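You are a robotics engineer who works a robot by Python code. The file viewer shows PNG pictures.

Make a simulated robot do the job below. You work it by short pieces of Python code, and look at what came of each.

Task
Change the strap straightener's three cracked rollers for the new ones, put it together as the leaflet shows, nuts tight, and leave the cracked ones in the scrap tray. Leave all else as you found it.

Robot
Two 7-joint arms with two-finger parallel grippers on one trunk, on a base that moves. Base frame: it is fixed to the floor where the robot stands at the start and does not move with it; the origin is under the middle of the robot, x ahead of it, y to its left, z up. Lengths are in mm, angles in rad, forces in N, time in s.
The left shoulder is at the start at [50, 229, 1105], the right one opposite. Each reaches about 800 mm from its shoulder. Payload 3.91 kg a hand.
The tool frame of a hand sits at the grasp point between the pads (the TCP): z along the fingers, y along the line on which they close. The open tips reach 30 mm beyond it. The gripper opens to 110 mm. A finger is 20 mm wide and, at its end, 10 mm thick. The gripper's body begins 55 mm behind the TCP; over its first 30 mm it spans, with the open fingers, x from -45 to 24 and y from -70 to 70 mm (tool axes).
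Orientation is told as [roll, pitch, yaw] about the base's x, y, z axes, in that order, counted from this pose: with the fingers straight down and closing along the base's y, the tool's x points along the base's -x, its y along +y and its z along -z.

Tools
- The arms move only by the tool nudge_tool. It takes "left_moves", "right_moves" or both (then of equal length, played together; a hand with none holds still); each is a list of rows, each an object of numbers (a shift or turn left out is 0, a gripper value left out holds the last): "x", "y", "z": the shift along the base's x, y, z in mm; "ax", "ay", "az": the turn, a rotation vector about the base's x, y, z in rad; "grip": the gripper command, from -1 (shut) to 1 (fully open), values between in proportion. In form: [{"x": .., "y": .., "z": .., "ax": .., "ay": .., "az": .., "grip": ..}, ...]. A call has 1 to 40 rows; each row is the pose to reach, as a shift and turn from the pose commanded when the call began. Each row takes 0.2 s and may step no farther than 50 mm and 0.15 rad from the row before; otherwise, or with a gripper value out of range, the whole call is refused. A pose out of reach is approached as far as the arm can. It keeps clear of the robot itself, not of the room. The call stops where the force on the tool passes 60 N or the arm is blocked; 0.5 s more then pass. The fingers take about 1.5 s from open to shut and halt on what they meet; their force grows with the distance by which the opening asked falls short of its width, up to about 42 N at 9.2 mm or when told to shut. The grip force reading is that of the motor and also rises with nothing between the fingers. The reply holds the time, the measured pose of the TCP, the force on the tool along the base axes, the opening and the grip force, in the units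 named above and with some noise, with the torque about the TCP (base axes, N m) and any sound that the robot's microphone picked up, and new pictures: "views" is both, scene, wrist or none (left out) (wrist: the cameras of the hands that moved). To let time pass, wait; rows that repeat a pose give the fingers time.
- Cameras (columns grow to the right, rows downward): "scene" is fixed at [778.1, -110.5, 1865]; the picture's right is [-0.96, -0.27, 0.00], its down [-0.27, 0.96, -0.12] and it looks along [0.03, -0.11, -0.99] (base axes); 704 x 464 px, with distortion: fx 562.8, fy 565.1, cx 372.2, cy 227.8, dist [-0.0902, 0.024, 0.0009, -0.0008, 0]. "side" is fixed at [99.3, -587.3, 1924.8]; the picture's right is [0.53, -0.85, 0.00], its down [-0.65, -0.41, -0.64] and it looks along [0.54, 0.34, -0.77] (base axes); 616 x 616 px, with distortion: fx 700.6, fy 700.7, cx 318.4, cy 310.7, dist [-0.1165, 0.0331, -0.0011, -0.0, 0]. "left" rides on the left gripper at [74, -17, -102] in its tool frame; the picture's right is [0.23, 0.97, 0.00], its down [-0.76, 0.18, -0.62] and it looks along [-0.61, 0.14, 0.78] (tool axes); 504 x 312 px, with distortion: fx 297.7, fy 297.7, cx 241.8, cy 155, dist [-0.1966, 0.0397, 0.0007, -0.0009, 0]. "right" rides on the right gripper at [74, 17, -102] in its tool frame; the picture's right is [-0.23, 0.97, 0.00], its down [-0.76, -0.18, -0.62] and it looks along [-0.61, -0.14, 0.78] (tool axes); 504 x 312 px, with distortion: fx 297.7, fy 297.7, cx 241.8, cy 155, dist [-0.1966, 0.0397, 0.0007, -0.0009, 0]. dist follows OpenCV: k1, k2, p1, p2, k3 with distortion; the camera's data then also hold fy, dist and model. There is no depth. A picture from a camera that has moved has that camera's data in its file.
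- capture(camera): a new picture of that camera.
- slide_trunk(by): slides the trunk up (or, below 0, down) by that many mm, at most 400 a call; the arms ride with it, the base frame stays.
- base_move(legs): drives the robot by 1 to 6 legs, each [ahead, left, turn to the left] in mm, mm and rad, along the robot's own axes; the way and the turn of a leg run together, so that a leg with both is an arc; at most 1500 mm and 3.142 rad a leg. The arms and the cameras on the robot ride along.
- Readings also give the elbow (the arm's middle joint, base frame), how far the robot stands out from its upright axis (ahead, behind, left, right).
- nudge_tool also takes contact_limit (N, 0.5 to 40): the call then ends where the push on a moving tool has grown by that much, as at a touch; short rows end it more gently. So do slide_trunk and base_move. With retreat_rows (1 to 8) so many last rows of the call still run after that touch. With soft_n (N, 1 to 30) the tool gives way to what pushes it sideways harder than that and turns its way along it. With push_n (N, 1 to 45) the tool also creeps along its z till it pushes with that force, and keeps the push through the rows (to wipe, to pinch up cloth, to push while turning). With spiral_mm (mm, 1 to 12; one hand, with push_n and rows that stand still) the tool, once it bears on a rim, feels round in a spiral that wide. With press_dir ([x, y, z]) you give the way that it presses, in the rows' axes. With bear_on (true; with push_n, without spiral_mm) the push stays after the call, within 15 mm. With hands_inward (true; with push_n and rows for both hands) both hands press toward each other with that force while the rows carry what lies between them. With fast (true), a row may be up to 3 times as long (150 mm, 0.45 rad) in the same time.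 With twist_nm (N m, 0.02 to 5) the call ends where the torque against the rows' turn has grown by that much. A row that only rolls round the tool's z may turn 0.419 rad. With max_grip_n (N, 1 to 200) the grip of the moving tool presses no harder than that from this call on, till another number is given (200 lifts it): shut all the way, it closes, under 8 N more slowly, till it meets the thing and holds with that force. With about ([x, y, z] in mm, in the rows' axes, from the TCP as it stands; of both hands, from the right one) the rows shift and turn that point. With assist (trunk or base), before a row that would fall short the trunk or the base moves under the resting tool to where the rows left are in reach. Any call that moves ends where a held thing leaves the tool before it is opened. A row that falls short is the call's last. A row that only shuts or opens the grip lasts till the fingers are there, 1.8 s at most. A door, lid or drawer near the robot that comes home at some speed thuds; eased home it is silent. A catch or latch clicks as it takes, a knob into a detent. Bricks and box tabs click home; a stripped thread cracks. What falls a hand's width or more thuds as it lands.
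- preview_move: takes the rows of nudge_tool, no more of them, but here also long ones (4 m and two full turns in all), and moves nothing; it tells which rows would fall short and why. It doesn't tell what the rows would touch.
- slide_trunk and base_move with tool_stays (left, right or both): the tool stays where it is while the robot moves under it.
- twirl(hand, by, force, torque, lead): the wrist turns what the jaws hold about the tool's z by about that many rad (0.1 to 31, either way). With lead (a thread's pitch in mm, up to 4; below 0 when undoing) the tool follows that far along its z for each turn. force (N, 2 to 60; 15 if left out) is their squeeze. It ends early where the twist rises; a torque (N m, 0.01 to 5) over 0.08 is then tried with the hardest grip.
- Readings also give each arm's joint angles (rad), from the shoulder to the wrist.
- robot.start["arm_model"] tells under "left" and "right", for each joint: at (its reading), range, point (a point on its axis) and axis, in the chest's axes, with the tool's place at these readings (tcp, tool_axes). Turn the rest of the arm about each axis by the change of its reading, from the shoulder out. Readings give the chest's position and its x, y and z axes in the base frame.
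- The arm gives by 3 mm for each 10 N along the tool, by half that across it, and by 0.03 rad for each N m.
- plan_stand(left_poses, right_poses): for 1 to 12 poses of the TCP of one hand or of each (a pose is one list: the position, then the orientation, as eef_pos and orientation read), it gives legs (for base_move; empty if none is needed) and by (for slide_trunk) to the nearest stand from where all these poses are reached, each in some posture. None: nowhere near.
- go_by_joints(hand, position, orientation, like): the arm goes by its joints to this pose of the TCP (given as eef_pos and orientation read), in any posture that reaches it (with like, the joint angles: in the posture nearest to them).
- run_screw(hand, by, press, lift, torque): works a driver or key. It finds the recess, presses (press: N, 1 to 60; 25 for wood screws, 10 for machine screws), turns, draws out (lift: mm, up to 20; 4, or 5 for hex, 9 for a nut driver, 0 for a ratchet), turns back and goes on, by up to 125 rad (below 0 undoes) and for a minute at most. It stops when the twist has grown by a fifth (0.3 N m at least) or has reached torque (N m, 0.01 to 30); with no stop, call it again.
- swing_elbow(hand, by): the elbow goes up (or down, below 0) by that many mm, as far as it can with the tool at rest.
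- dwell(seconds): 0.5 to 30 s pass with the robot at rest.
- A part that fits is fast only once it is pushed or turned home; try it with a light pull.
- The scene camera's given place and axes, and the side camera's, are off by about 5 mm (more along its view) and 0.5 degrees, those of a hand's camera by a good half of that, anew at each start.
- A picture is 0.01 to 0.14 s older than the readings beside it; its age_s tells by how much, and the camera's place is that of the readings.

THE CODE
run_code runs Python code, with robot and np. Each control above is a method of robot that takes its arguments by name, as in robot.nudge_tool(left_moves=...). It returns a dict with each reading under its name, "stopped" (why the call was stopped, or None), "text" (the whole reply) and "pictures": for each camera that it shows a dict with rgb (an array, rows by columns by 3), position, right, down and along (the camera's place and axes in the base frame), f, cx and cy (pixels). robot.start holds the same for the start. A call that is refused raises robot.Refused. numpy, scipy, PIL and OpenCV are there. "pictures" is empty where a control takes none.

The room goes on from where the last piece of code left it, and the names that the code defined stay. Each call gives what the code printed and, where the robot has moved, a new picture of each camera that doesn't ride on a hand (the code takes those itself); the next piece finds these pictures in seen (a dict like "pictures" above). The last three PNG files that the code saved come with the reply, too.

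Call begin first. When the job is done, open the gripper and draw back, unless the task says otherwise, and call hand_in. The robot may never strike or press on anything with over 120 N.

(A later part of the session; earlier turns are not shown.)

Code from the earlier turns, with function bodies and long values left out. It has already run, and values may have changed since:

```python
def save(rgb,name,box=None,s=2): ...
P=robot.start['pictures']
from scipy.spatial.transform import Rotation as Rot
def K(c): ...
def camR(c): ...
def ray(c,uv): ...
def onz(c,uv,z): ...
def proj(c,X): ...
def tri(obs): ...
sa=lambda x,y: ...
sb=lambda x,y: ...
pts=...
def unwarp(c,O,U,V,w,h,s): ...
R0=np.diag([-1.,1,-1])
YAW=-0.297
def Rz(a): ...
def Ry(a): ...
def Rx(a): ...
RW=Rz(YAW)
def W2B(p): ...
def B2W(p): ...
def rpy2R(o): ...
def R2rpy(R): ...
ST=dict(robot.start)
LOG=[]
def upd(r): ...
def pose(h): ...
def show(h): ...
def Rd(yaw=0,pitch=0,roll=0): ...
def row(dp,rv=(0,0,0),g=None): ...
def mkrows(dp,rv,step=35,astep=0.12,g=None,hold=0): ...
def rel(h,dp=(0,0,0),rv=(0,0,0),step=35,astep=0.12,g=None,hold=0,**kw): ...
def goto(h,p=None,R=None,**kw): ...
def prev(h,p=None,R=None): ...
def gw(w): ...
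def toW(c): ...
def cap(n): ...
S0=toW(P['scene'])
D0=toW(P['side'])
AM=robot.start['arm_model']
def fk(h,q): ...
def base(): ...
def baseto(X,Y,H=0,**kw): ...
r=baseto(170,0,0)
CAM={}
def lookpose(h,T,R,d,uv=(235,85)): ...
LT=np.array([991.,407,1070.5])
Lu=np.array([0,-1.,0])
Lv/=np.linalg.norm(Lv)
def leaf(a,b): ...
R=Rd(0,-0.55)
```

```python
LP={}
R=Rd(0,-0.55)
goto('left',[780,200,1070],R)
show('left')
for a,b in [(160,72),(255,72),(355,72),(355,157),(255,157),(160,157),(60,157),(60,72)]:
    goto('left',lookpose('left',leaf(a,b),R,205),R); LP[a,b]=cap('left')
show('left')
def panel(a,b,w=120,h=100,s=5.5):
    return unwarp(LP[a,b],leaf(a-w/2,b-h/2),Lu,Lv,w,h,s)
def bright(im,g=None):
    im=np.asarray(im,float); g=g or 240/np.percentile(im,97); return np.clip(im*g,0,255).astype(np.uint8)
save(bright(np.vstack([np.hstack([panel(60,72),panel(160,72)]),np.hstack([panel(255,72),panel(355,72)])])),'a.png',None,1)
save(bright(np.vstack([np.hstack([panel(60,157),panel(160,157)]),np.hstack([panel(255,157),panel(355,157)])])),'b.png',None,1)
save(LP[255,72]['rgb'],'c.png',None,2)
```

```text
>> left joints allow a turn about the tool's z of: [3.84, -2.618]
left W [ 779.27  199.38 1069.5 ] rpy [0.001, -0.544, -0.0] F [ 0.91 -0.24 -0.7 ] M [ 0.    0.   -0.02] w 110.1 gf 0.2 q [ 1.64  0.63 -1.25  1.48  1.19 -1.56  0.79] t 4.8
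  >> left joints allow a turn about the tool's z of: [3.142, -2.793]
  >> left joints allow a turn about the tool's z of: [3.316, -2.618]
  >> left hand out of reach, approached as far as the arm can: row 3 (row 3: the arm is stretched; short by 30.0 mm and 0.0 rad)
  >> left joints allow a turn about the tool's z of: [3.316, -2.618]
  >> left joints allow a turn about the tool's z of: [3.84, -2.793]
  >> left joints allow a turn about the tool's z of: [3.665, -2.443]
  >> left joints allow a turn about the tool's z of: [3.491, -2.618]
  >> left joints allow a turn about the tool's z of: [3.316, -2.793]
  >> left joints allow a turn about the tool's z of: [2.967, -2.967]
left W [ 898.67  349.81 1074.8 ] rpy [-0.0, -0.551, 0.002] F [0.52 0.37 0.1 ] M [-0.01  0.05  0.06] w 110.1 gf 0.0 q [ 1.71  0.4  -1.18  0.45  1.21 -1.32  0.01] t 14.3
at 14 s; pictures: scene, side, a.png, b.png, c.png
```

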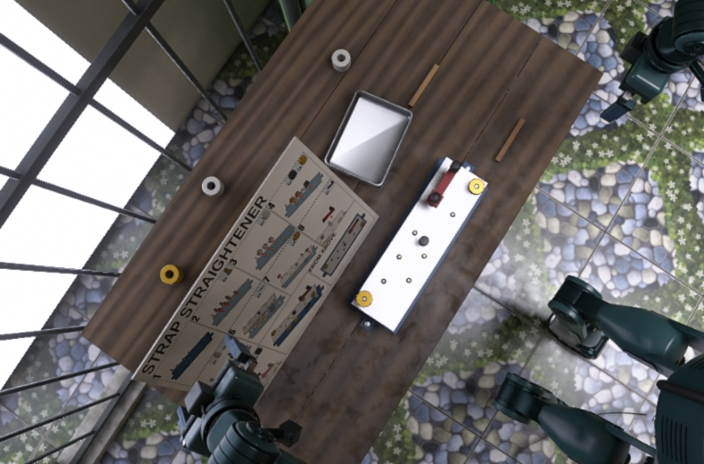

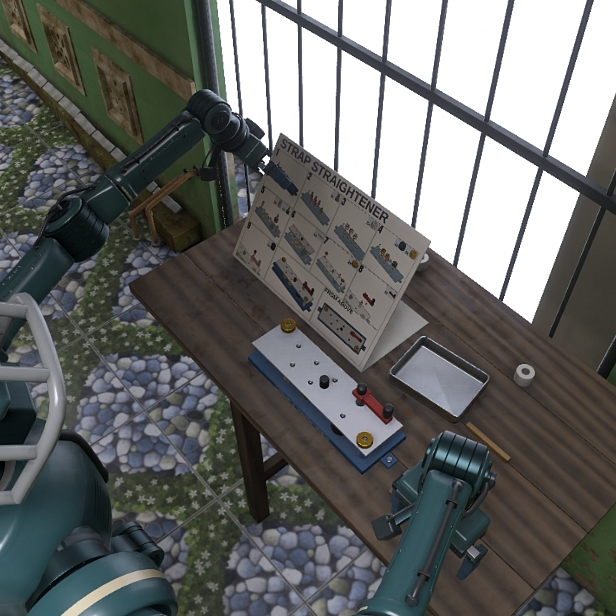

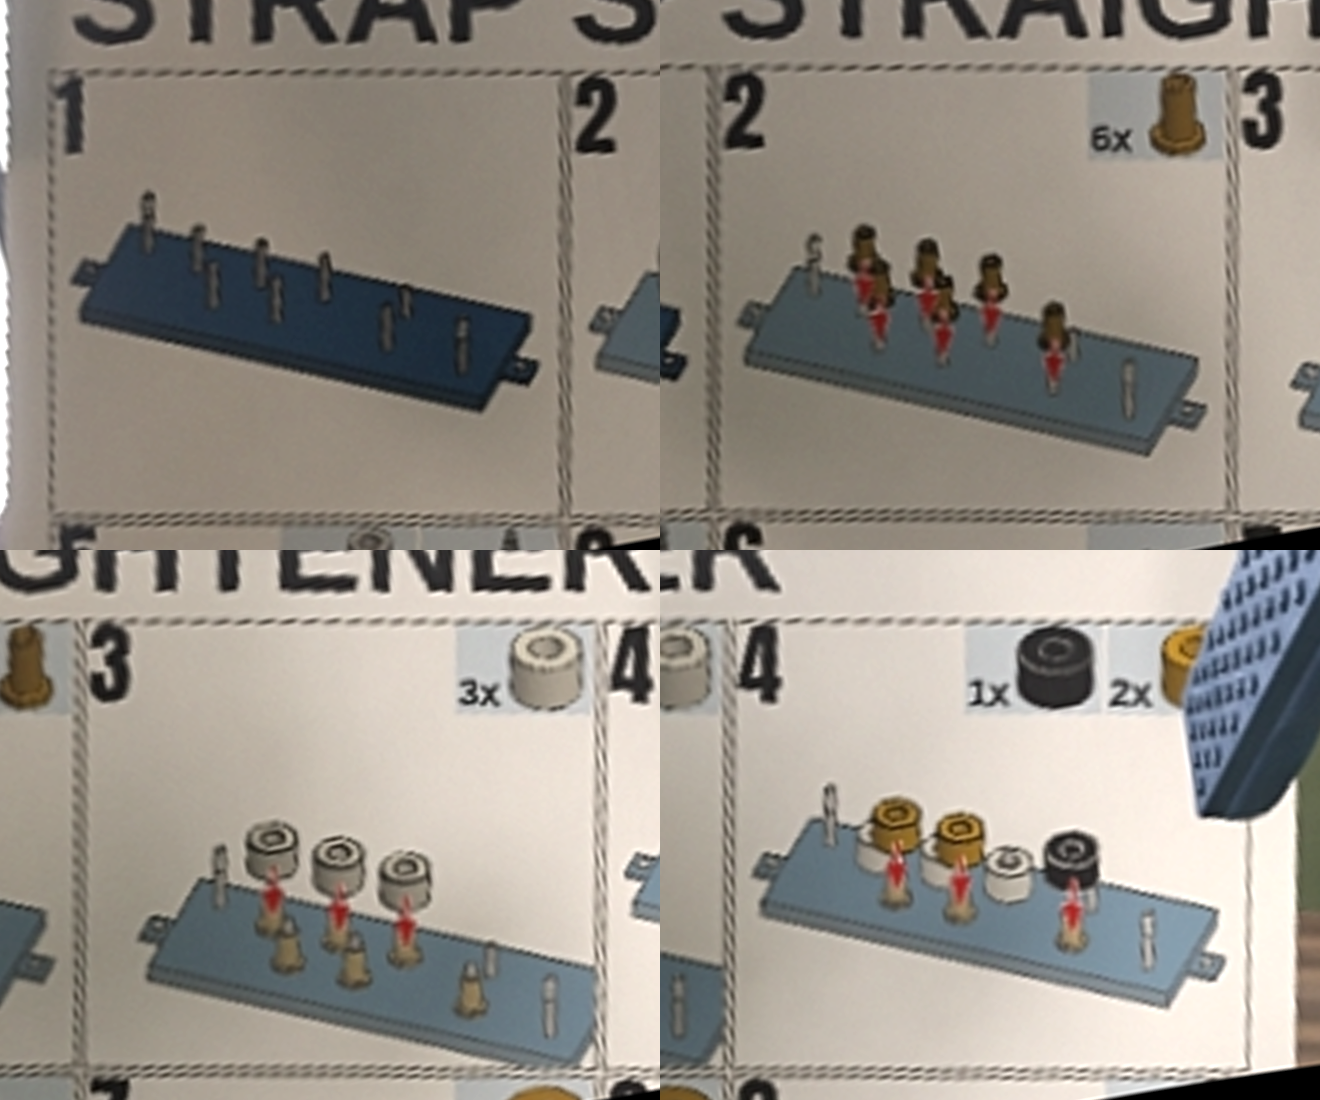

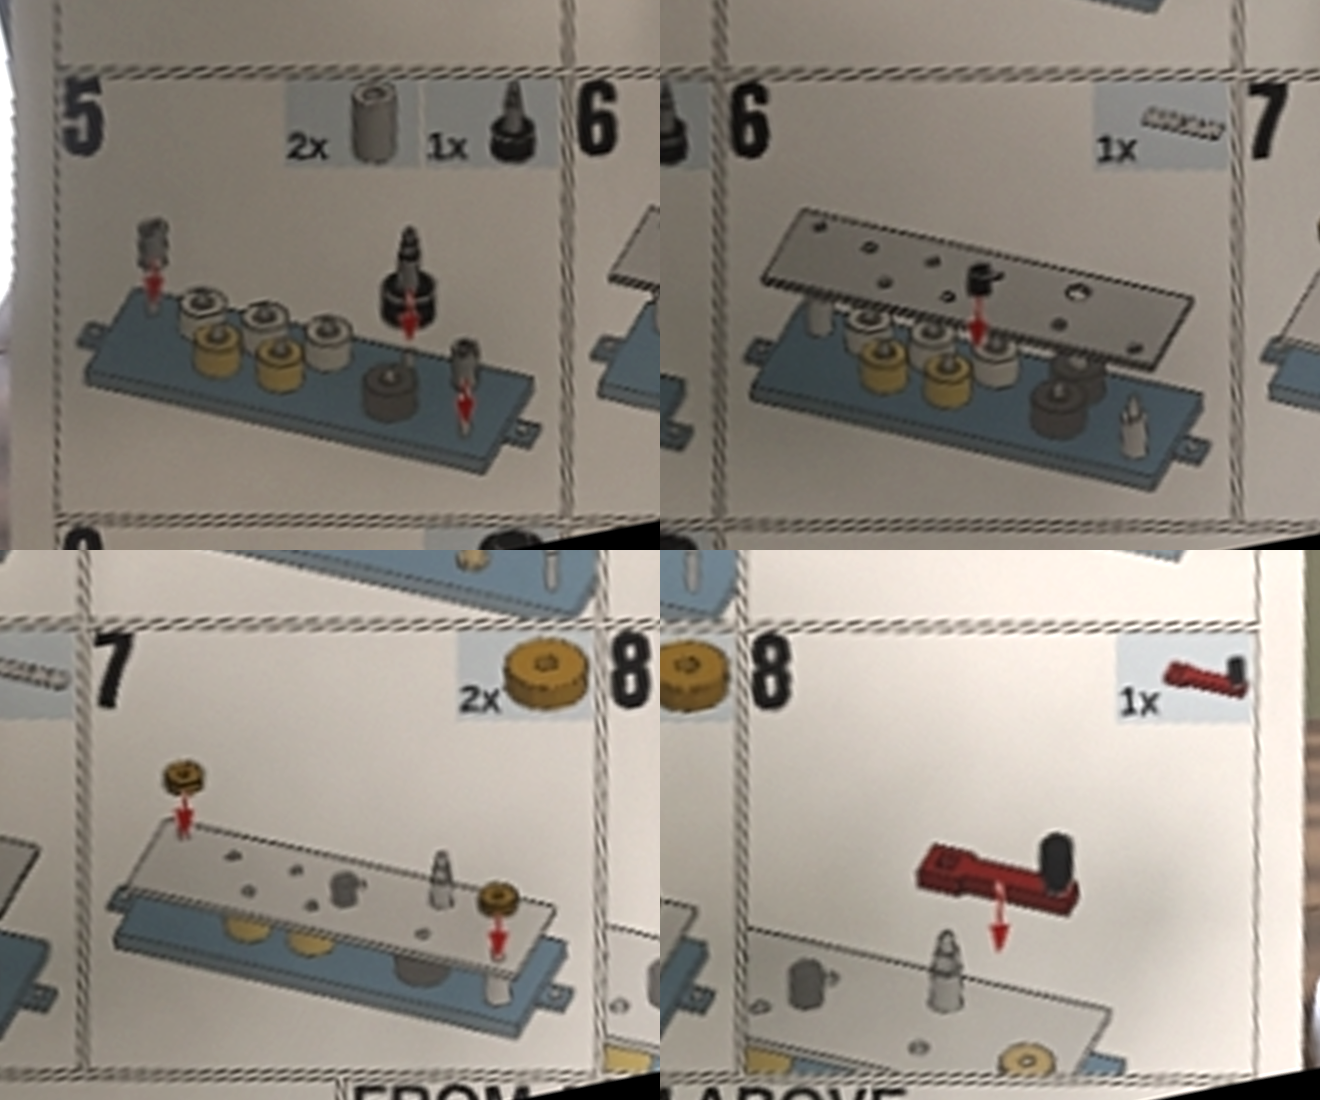

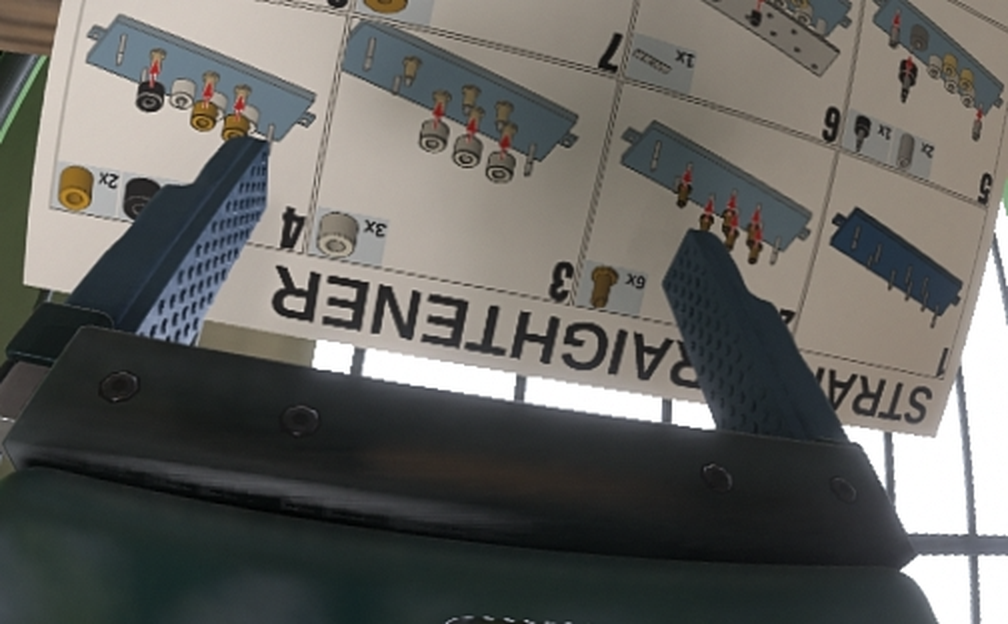

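```python
VERB=False
def upd(r):
    for k,v in r.items():
        if k not in('pictures',): ST[k]=v
    LOG.append({k:v for k,v in r.items() if k not in('pictures',)})
    if r.get('stopped'): print('STOPPED:',r['stopped'])
    for l in r['text'].split('\n'):
        k=l.split(':')[0]
        if k not in robot.start and not l.startswith('at ') and (VERB or 'joints allow a turn' not in l): print('  >>',l)
    return r
R=Rd(0,-0.5)
goto('left',lookpose('left',leaf(60,157),R,215),R)
for a,b in [(60,242),(160,242),(215,242),(330,242)]:
    goto('left',lookpose('left',leaf(a,b),R,215),R); LP[a,b]=cap('left')
show('left')
save(bright(np.vstack([np.hstack([panel(60,242),panel(160,242)]),np.hstack([panel(215,242),panel(330,242)])])),'a.png',None,1)
save(bright(panel(330,242,160,100,8)),'b.png',None,1)
save(LP[330,242]['rgb'][::-1,::-1],'c.png',None,2)
goto('left',[760,200,1030],R)
```

```text
left W [810.52  78.12 932.6 ] rpy [0.01, -0.499, -0.006] F [-0.3   0.64 -0.3 ] M [-0.04 -0.02 -0.01] w 110.1 gf 0.1 q [ 1.46  0.3  -1.38  1.24  1.02 -1.39  0.93] t 19.5
at 21 s; pictures: scene, side, a.png, b.png, c.png
```

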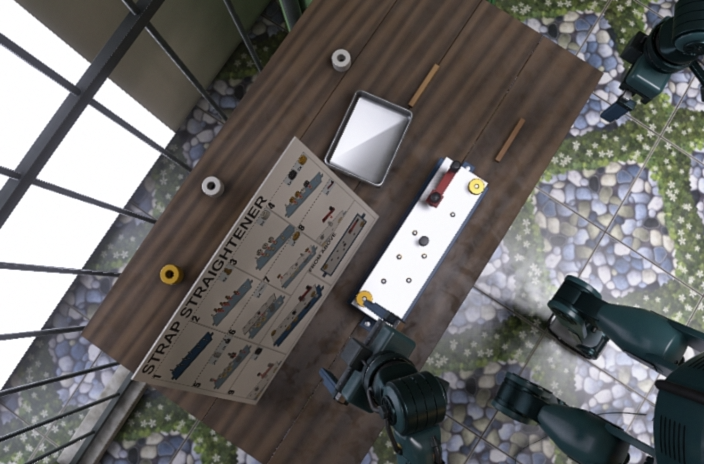

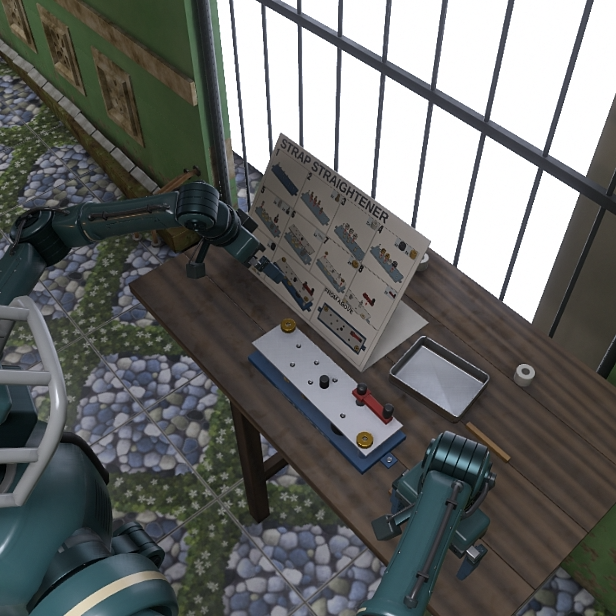

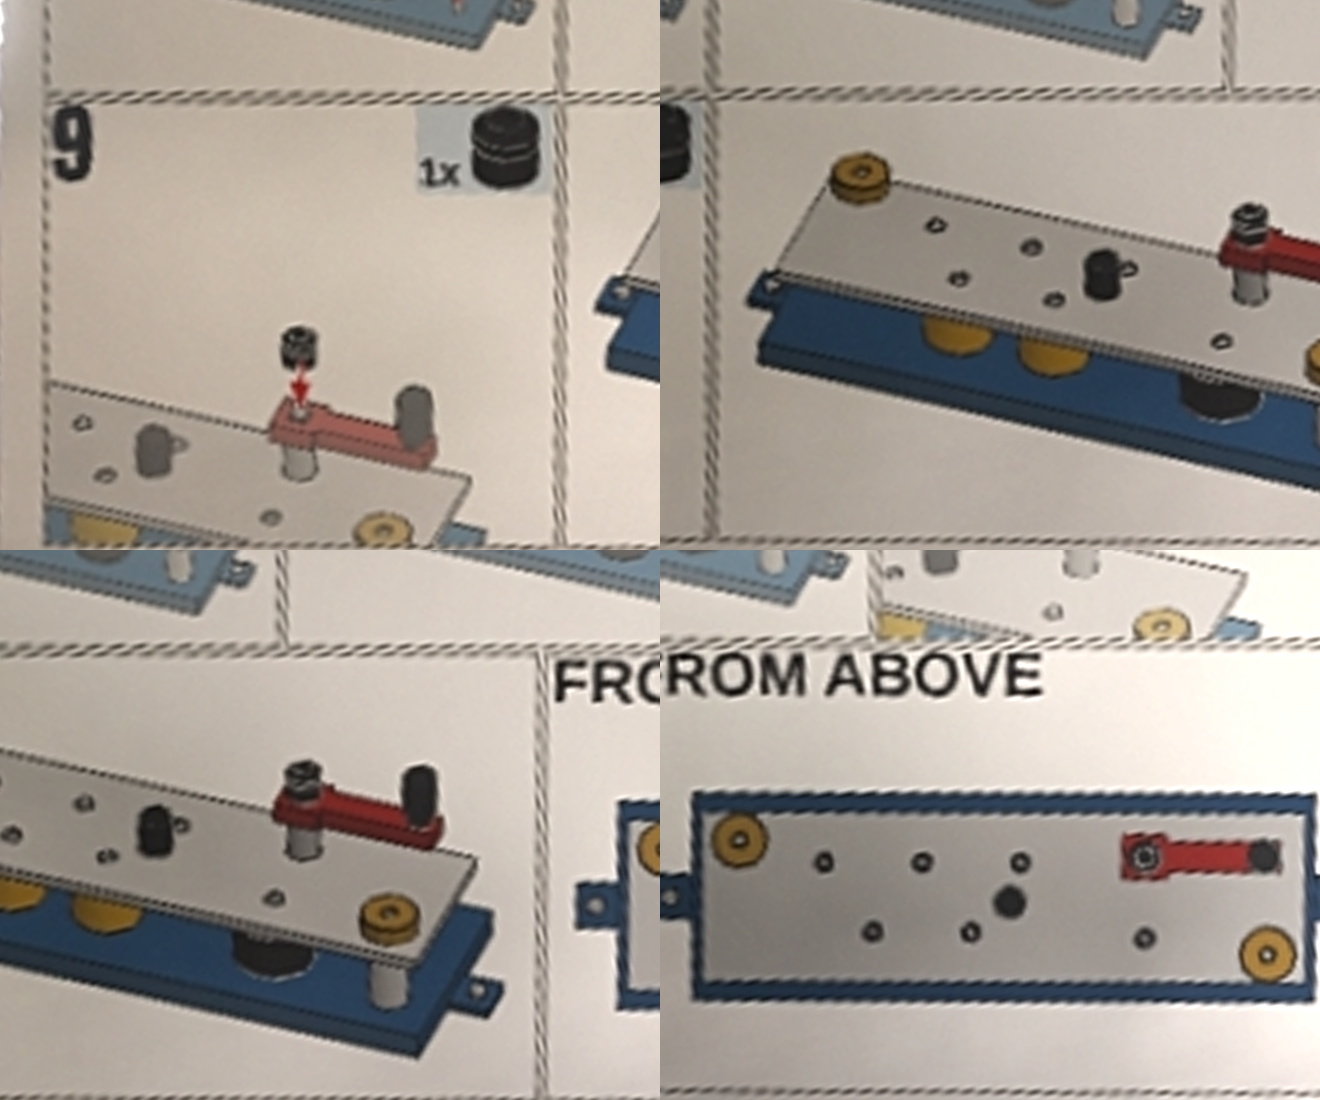

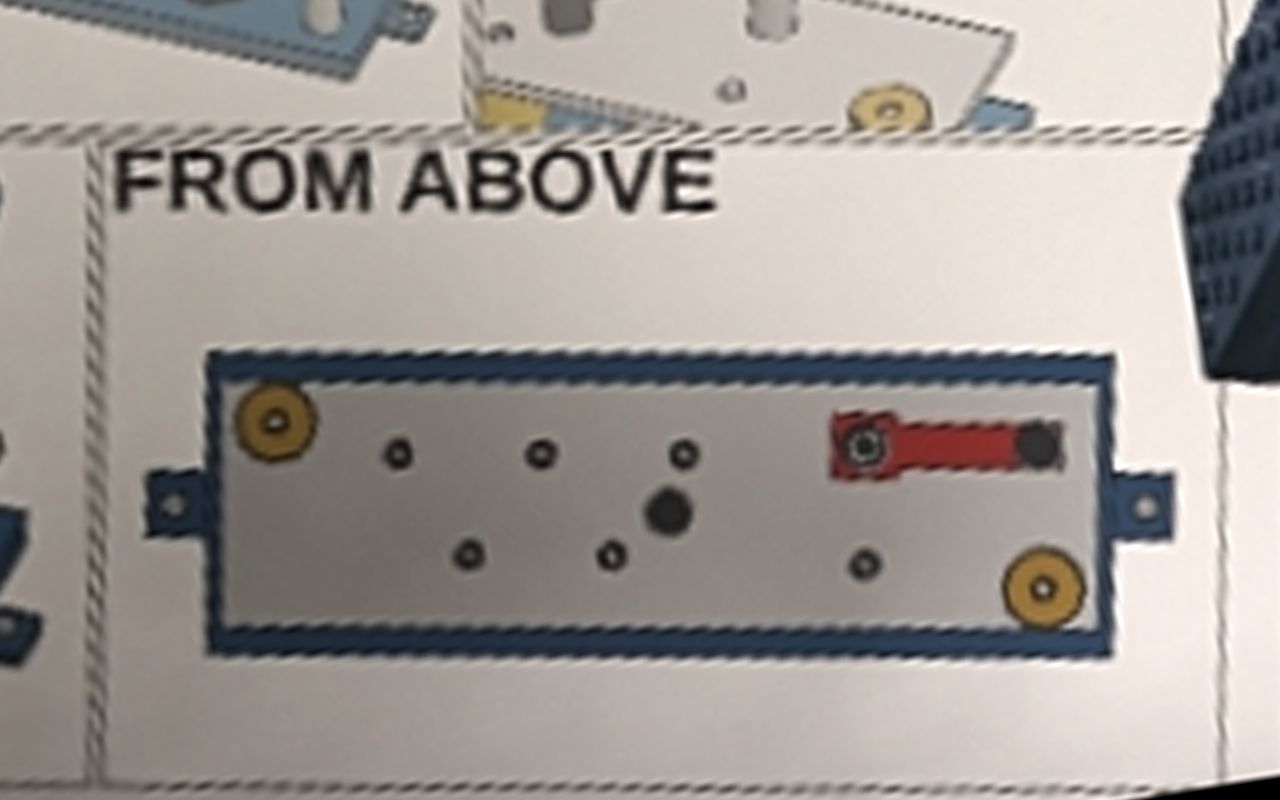

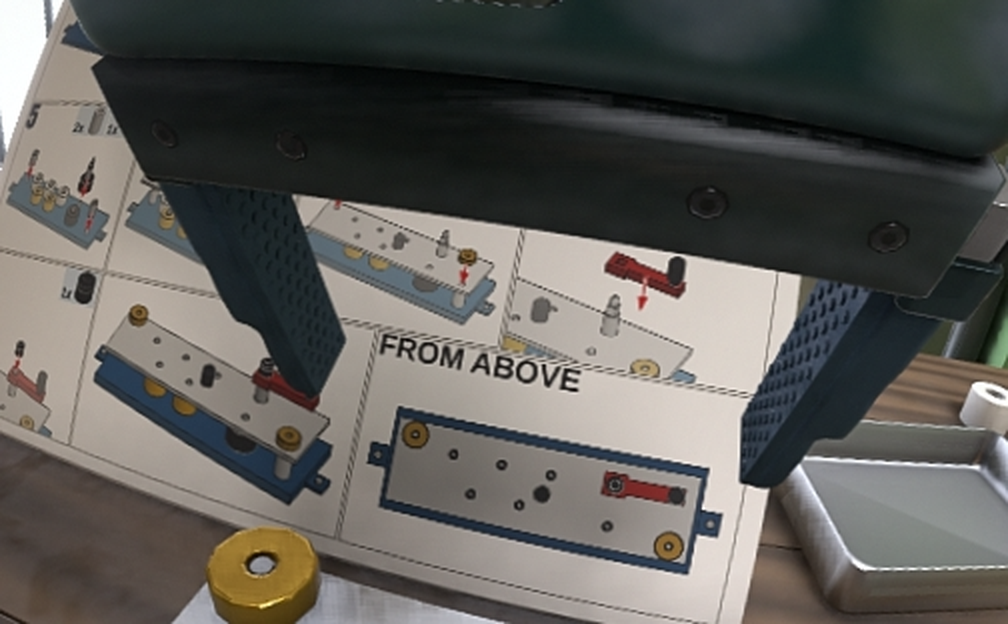

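```python
prev('right',[560,-400,1000],Rd(1.75,-0.5))
goto('right',[560,-400,1000],Rd(1.75,-0.5)); show('right')
c1=cap('right'); save(c1['rgb'][::-1,::-1],'a.png',None,2.5)
goto('left',[760,300,1150],Rd(0.8,-0.5)); show('left')
c2=cap('left'); save(c2['rgb'][::-1,::-1],'b.png',None,2.5)
for k,uv in {'box':(180,250),'horse':(155,245),'wall1':(0,60),'wall2':(130,195),'leg':(258,520)}.items(): print(k,onz(D0,uv,0))
```

```text
every row is in reach
right W [ 559.48 -400.08  998.7 ] rpy [-0.002, -0.499, 1.749] F [-0.2  -0.37  0.1 ] M [ 0.03 -0.02 -0.03] w 110.0 gf 0.1 q [-0.57  1.77  0.63  1.65  2.24 -1.59 -1.53] t 24.4
left W [ 761.46  300.61 1151.2 ] rpy [0.002, -0.501, 0.806] F [-0.69 -1.15 -0.7 ] M [0.04 0.01 0.02] w 110.1 gf 0.2 q [ 1.89  0.6  -1.38  1.23  1.18 -1.91  1.28] t 26.3
box [1119.28 1263.79    0.  ]
horse [1060.45 1352.24    0.  ]
wall1 [1183.79 3131.15    0.  ]
wall2 [1141.4  1678.05   -0.  ]
leg [672.95 199.65   0.  ]
at 26 s; pictures: scene, side, a.png, b.png
```

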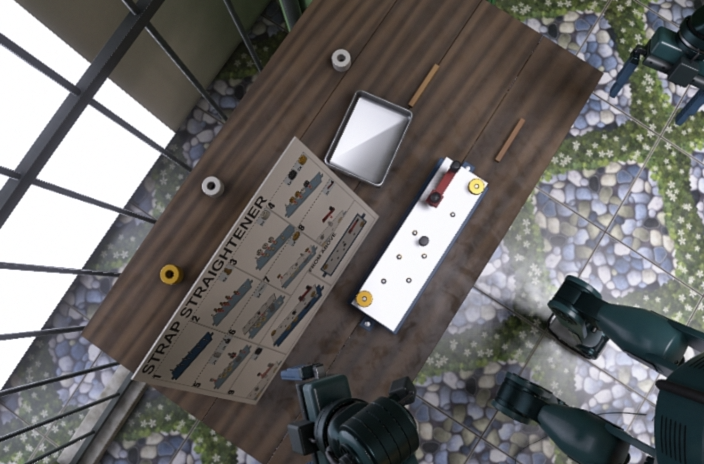

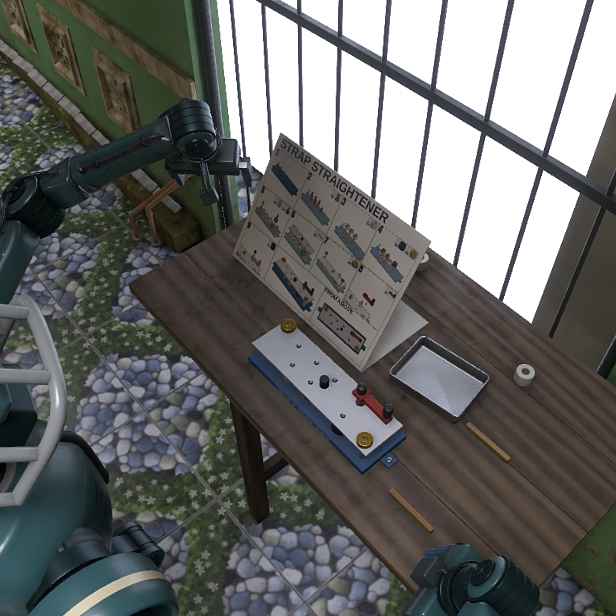

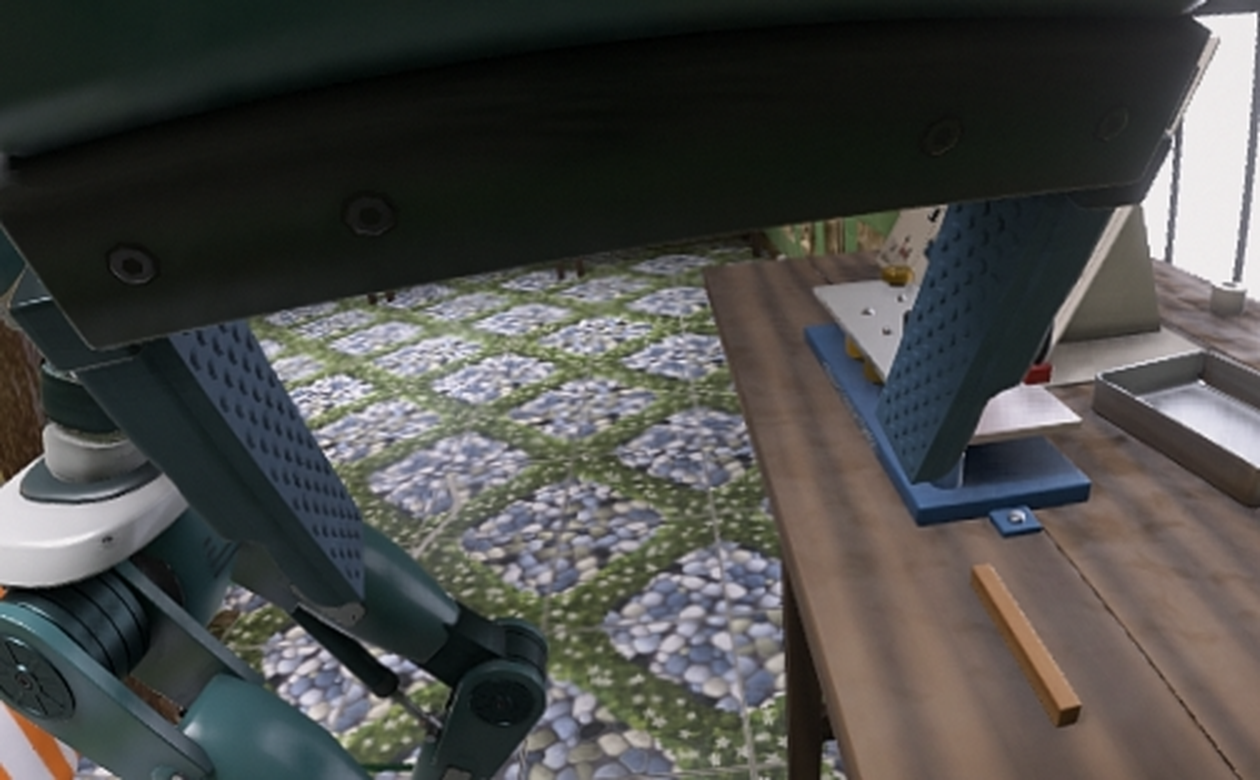

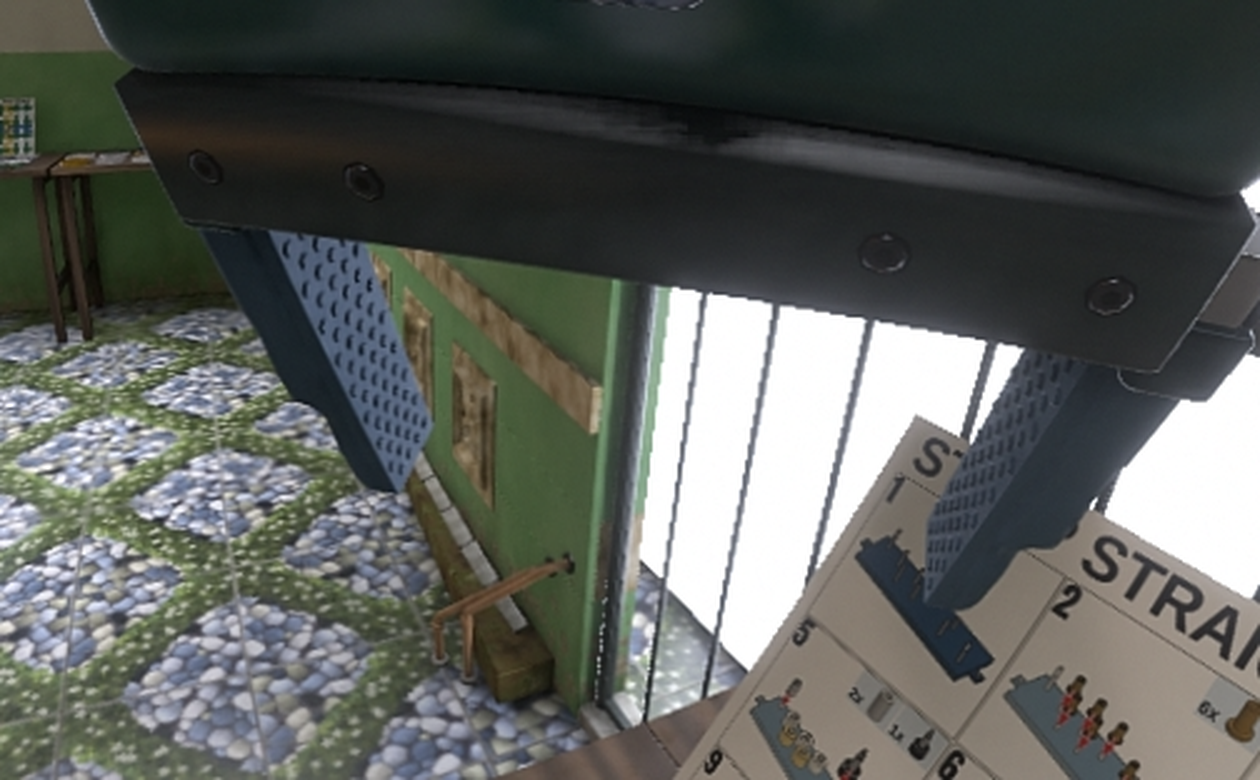

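```python
def fl(x,y,s=2.5,box=(0,0)): # pixel in flipped, scaled picture -> raw pixel
    return (503-(box[0]+(x+.5)/s-.5),311-(box[1]+(y+.5)/s-.5))
S1=toW(seen['scene']);D1=toW(seen['side'])
print('knee',tri([(S1,(520,385)),(c1,fl(495,700))]))
print('kneefront',tri([(S1,(500,392)),(c1,fl(547,675))]))
print('white2',tri([(S0,sa(273,467)),(c1,fl(1227,286))]))
print('railfoot',onz(c2,fl(600,715),0),onz(c2,fl(645,720),0),'box',onz(c2,fl(500,700),0),onz(c2,fl(555,690),0),'pipes',onz(c2,fl(440,660),0),onz(c2,fl(470,680),0))
print('rail',tri([(c2,fl(703,300)),(D1,(237,110))]))
print(base(),ST['chest position'],ST['stands out'])
# planes of the bars
def barplane(c,a,b):
    o,d1=ray(c,a);_,d2=ray(c,b);n=np.cross(d1,d2);return o,n/np.linalg.norm(n)
for X in (1230,1260,1290,1320):
    print(X,[np.round((lambda o,d:o+d*(X-o[0])/d[0])(*ray(c2,fl(*uv))))for uv in[(703,300),(775,310),(870,325),(990,345)]],[np.round((lambda o,d:o+d*(X-o[0])/d[0])(*ray(D1,uv)))for uv in[(236,100),(267,100),(301,100),(339,100),(381,100)]])
```

```text
knee (array([327.98, 108.27, 415.37]), array([8.83, 8.83]))
kneefront (array([373.2 , 151.25, 411.11]), array([2.86, 2.86]))
white2 (array([1140.63,  117.59,  827.83]), array([3.13, 3.13]))
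railfoot [1287.8  1111.95    0.  ] [1364.71 1059.14    0.  ] box [1117.97 1235.44    0.  ] [1234.9  1214.23    0.  ] pipes [1042.26 1395.44    0.  ] [1081.44 1313.64    0.  ]
rail (array([ 952.32,  525.16, 1085.18]), array([8.27, 8.27]))
(np.float64(177.64650108244518), np.float64(2.498129933532295), 0.0050000000000000044) [165.1, -49.9, 1100.8] [651.0, 295.0, 455.0, 589.0]
1230 [array([1230.,  894.,  955.]), array([1230.,  767.,  983.]), array([1230.,  637., 1011.]), array([1230.,  511., 1039.])] [array([1230.,  933.,  787.]), array([1230.,  783.,  860.]), array([1230.,  639.,  931.]), array([1230.,  500., 1000.]), array([1230.,  367., 1066.])]
1260 [array([1260.,  932.,  941.]), array([1260.,  799.,  971.]), array([1260.,  661., 1001.]), array([1260.,  528., 1029.])] [array([1260.,  979.,  751.]), array([1260.,  824.,  827.]), array([1260.,  676.,  900.]), array([1260.,  532.,  971.]), array([1260.,  395., 1039.])]
1290 [array([1290.,  970.,  927.]), array([1290.,  830.,  959.]), array([1290.,  685.,  990.]), array([1290.,  545., 1020.])] [array([1290., 1025.,  716.]), array([1290.,  865.,  794.]), array([1290.,  712.,  869.]), array([1290.,  565.,  942.]), array([1290.,  423., 1013.])]
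1320 [array([1320., 1009.,  913.]), array([1320.,  861.,  946.]), array([1320.,  710.,  979.]), array([1320.,  562., 1011.])] [array([1320., 1070.,  680.]), array([1320.,  906.,  761.]), array([1320.,  749.,  838.]), array([1320.,  597.,  913.]), array([1320.,  451.,  986.])]
at 26 s; pictures: none, as the robot has not moved
```

```python
o1,n1=barplane(S0,(5,208),(150,5)); o2,n2=barplane(D0,(290,12),(610,203))
for Y in(0,300,600):
    A=np.array([n1,n2,[0,1,0]]);print(np.linalg.solve(A,[n1@o1,n2@o2,Y]))
def ony(c,uv,Y):
    o,d=ray(c,uv); return o+d*(Y-o[1])/d[1]
def onx(c,uv,X):
    o,d=ray(c,uv); return o+d*(X-o[0])/d[0]
print('pelvis',ony(c1,fl(190,500),0),ony(c1,fl(165,470),0),'scene front',[ony(S1,(657,425),0),onz(S1,(657,425),800),onz(S1,(657,425),1100)])
print('thigh',ony(c1,fl(400,545),108),ony(c1,fl(470,605),108))
print(ST['left_elbow'],B2W(ST['left_elbow']),B2W(ST['right_elbow']))
save(S1['rgb'],'a.png',(440,240,704,464),4)
```

```text
[1277.2     0.   1106.13]
[1271.76  300.   1113.79]
[1266.32  600.   1121.45]
pelvis [135.78   0.   777.29] [122.43   0.   808.48] scene front [array([-58.15,   0.  , 347.26]), array([190.78,  36.41, 800.  ]), array([ 355.74,   60.53, 1100.  ])]
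thigh [268.4  108.   645.42] [324.1 108.  561.6]
[569.7, 232.9, 1187.9] [ 476.6   389.43 1187.9 ] [ 278.95 -529.76 1150.7 ]
at 26 s; pictures: a.png
```

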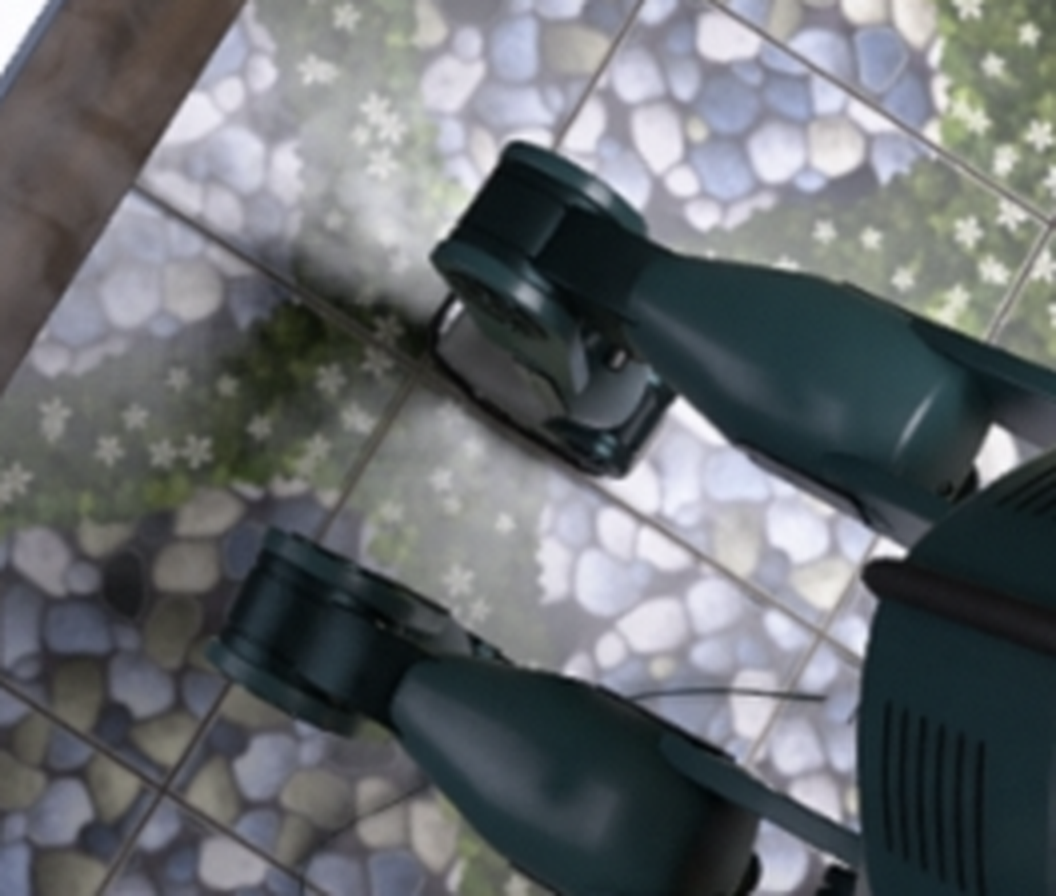

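```python
def trunk(by,**kw):
    r=upd(robot.slide_trunk(by=float(by),**kw)); print('chest z',ST['chest position'][2],ST['trunk travel left (down, up)']); return r
def elb(h): return B2W(ST[h+'_elbow'])
trunk(90)
goto('right',[560,-330,1080],Rd(0)); show('right')
goto('left',[730,330,1080],Rd(0)); show('left')
print(elb('left'),elb('right'),ST['stands out'])
baseto(177,900,0)
```

```text
chest z 1189.7 [-410.0, 93.0]
right W [ 560.25 -330.51 1081.5 ] rpy [-0.003, -0.006, 0.004] F [0.29 0.09 0.8 ] M [-0.02  0.    0.02] w 110.0 gf 0.0 q [-0.5   2.06  0.54  2.02  1.95 -1.38  0.66] t 31.4
left W [ 730.9   329.74 1081.2 ] rpy [-0.004, -0.002, -0.003] F [ 0.25 -0.13  0.4 ] M [-0.01 -0.01 -0.02] w 110.1 gf 0.2 q [ 1.64  0.79 -1.41  1.22  1.55 -1.78  0.43] t 33.6
[ 454.81  438.4  1209.  ] [ 312.93 -496.25 1318.4 ] [602.0, 295.0, 497.0, 571.0]
base (np.float64(182.93777167349378), np.float64(898.5781388922929), -0.01100000000000001) [602.0, 295.0, 497.0, 571.0]
at 42 s; pictures: scene, side
```

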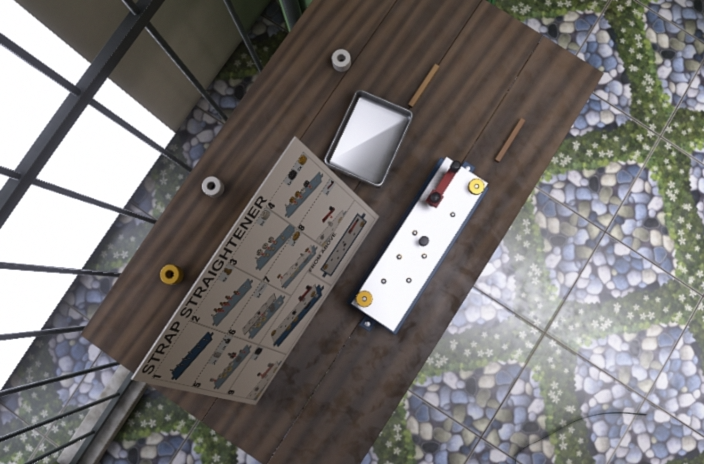

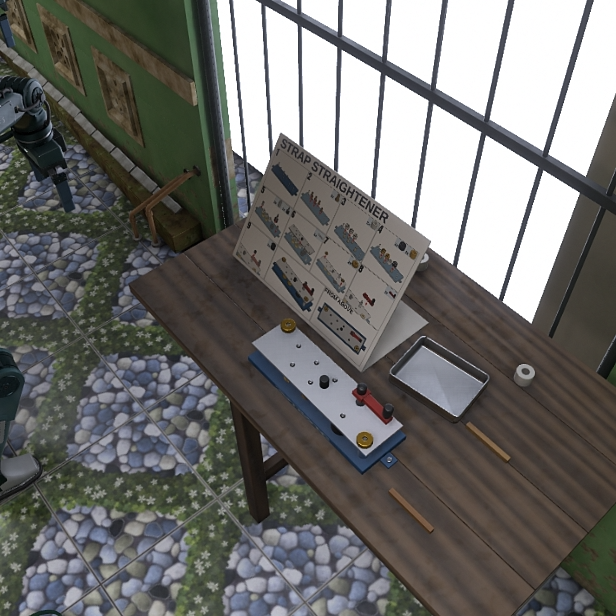

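```python
trunk(80)
r=upd(robot.swing_elbow(hand='left',by=80)); print(elb('left'),ST['stands out']); show('left')
baseto(183,900,-np.pi/2)
show('left')
baseto(620,900,-np.pi/2)
show('left'); print(elb('left'))
c=cap('left'); save(c['rgb'][::-1,::-1],'a.png',None,2.5)
```

```text
chest z 1267.2 [-489.0, 14.0]
[ 455.91 1318.13 1366.8 ] [602.0, 295.0, 492.0, 571.0]
left W [ 741.92 1219.41 1160.8 ] rpy [-0.001, -0.002, -0.013] F [-0.49 -0.46  0.1 ] M [ 0.04  0.02 -0.01] w 110.1 gf 0.0 q [ 2.03  0.73 -2.12  1.22  1.97 -1.49  0.38] t 44.5
base (np.float64(181.91315756970087), np.float64(896.8004533356466), -1.5730000000000002) [602.0, 295.0, 493.0, 571.0]
left W [ 506.08  339.57 1161.1 ] rpy [0.0, -0.002, -1.578] F [ 0.28 -0.23 -0.1 ] M [ 0.   -0.01  0.02] w 110.1 gf 0.1 q [ 2.03  0.73 -2.11  1.22  1.97 -1.49  0.38] t 48.8
base (np.float64(619.3028652625966), np.float64(903.4969900766348), -1.576) [602.0, 295.0, 493.0, 570.0]
left W [ 942.1   343.23 1161.  ] rpy [-0.002, -0.002, -1.578] F [ 0.78 -0.49  0.2 ] M [-0.03  0.02  0.01] w 110.1 gf 0.1 q [ 2.03  0.73 -2.11  1.22  1.97 -1.49  0.38] t 53.0
[1035.03  626.95 1366.5 ]
at 53 s; pictures: scene, side, a.png
```

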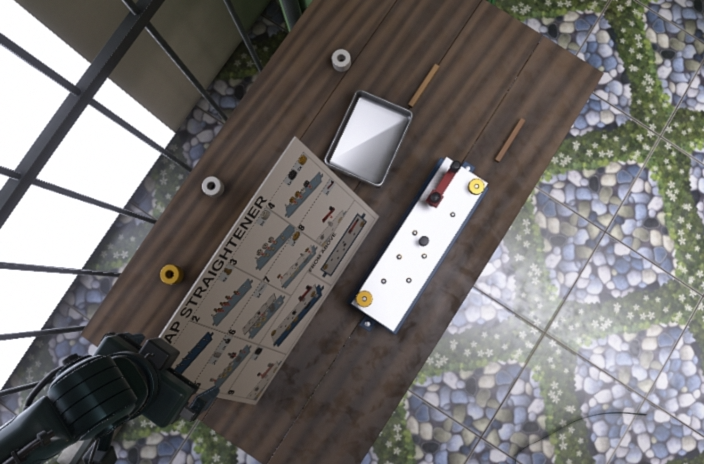

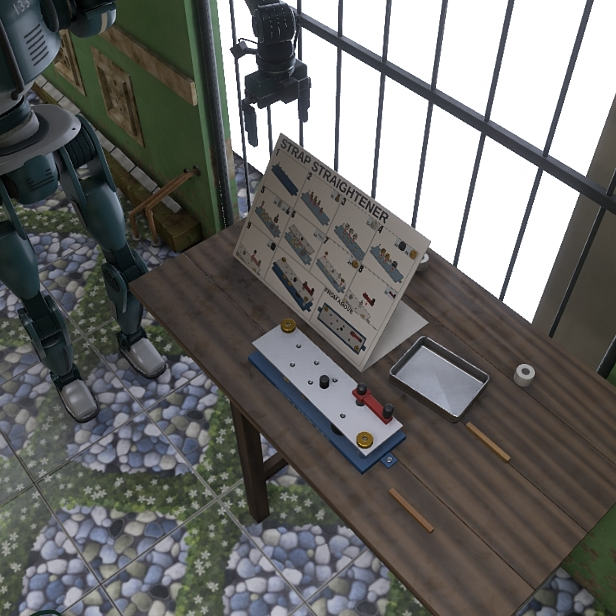

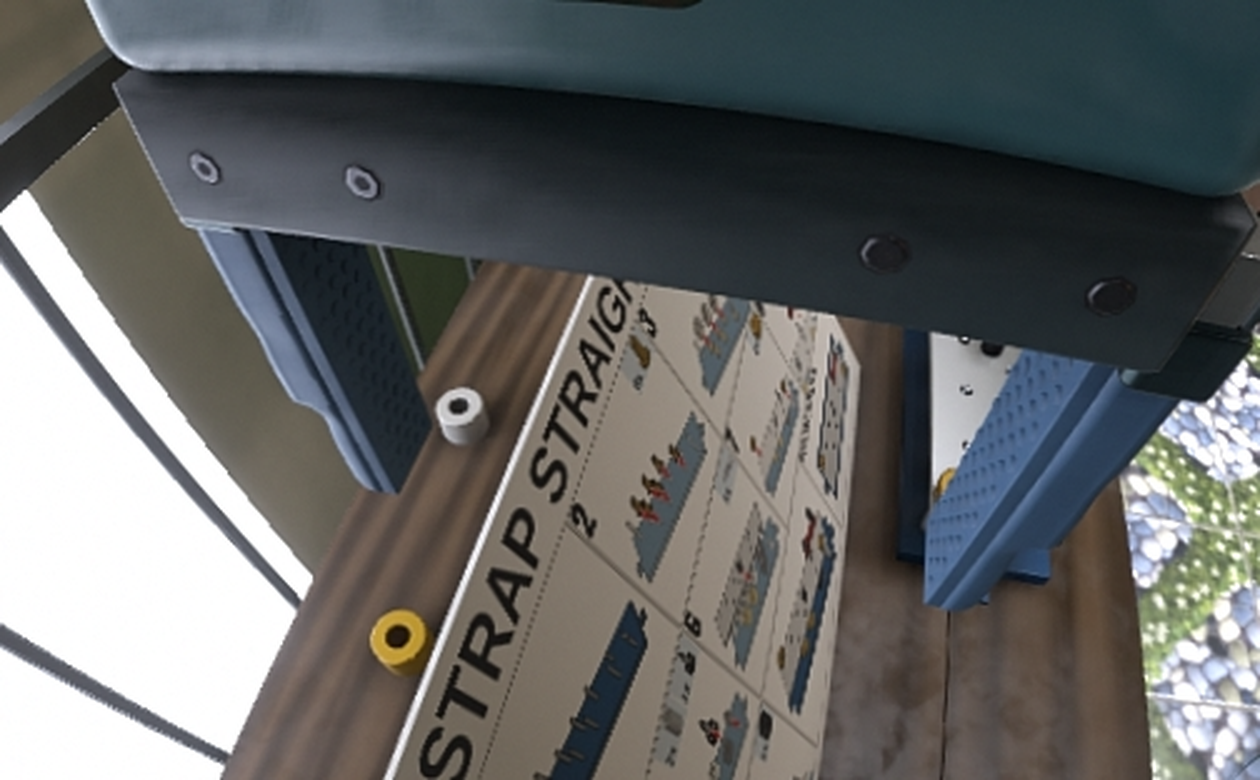

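```python
H=-np.pi/2
cA=c
baseto(680,830,H)
goto('left',[1060,310,1150],Rd(H)); print(elb('left'),base()[0]+ST['stands out'][2])
goto('left',[1111,310,1130],Rd(H),g=gw(80)); print(elb('left'),base()[0]+ST['stands out'][2]); show('left')
cB=cap('left'); save(cB['rgb'][::-1,::-1],'a.png',None,2.5)
```

```text
base (np.float64(676.330458320432), np.float64(827.8754744211685), -1.574) [603.0, 295.0, 493.0, 571.0]
[1145.04  599.65 1357.  ] 1213.5431413440338
[1154.12  605.88 1338.2 ] 1222.5431413440338
left W [1110.8   307.65 1129.7 ] rpy [-0.004, 0.01, -1.572] F [-0.61  0.96 -0.2 ] M [-0.04  0.02 -0.01] w 79.9 gf 0.0 q [ 2.    0.99 -2.1   1.26  1.84 -1.5   0.2 ] t 56.6
at 57 s; pictures: scene, side, a.png
```

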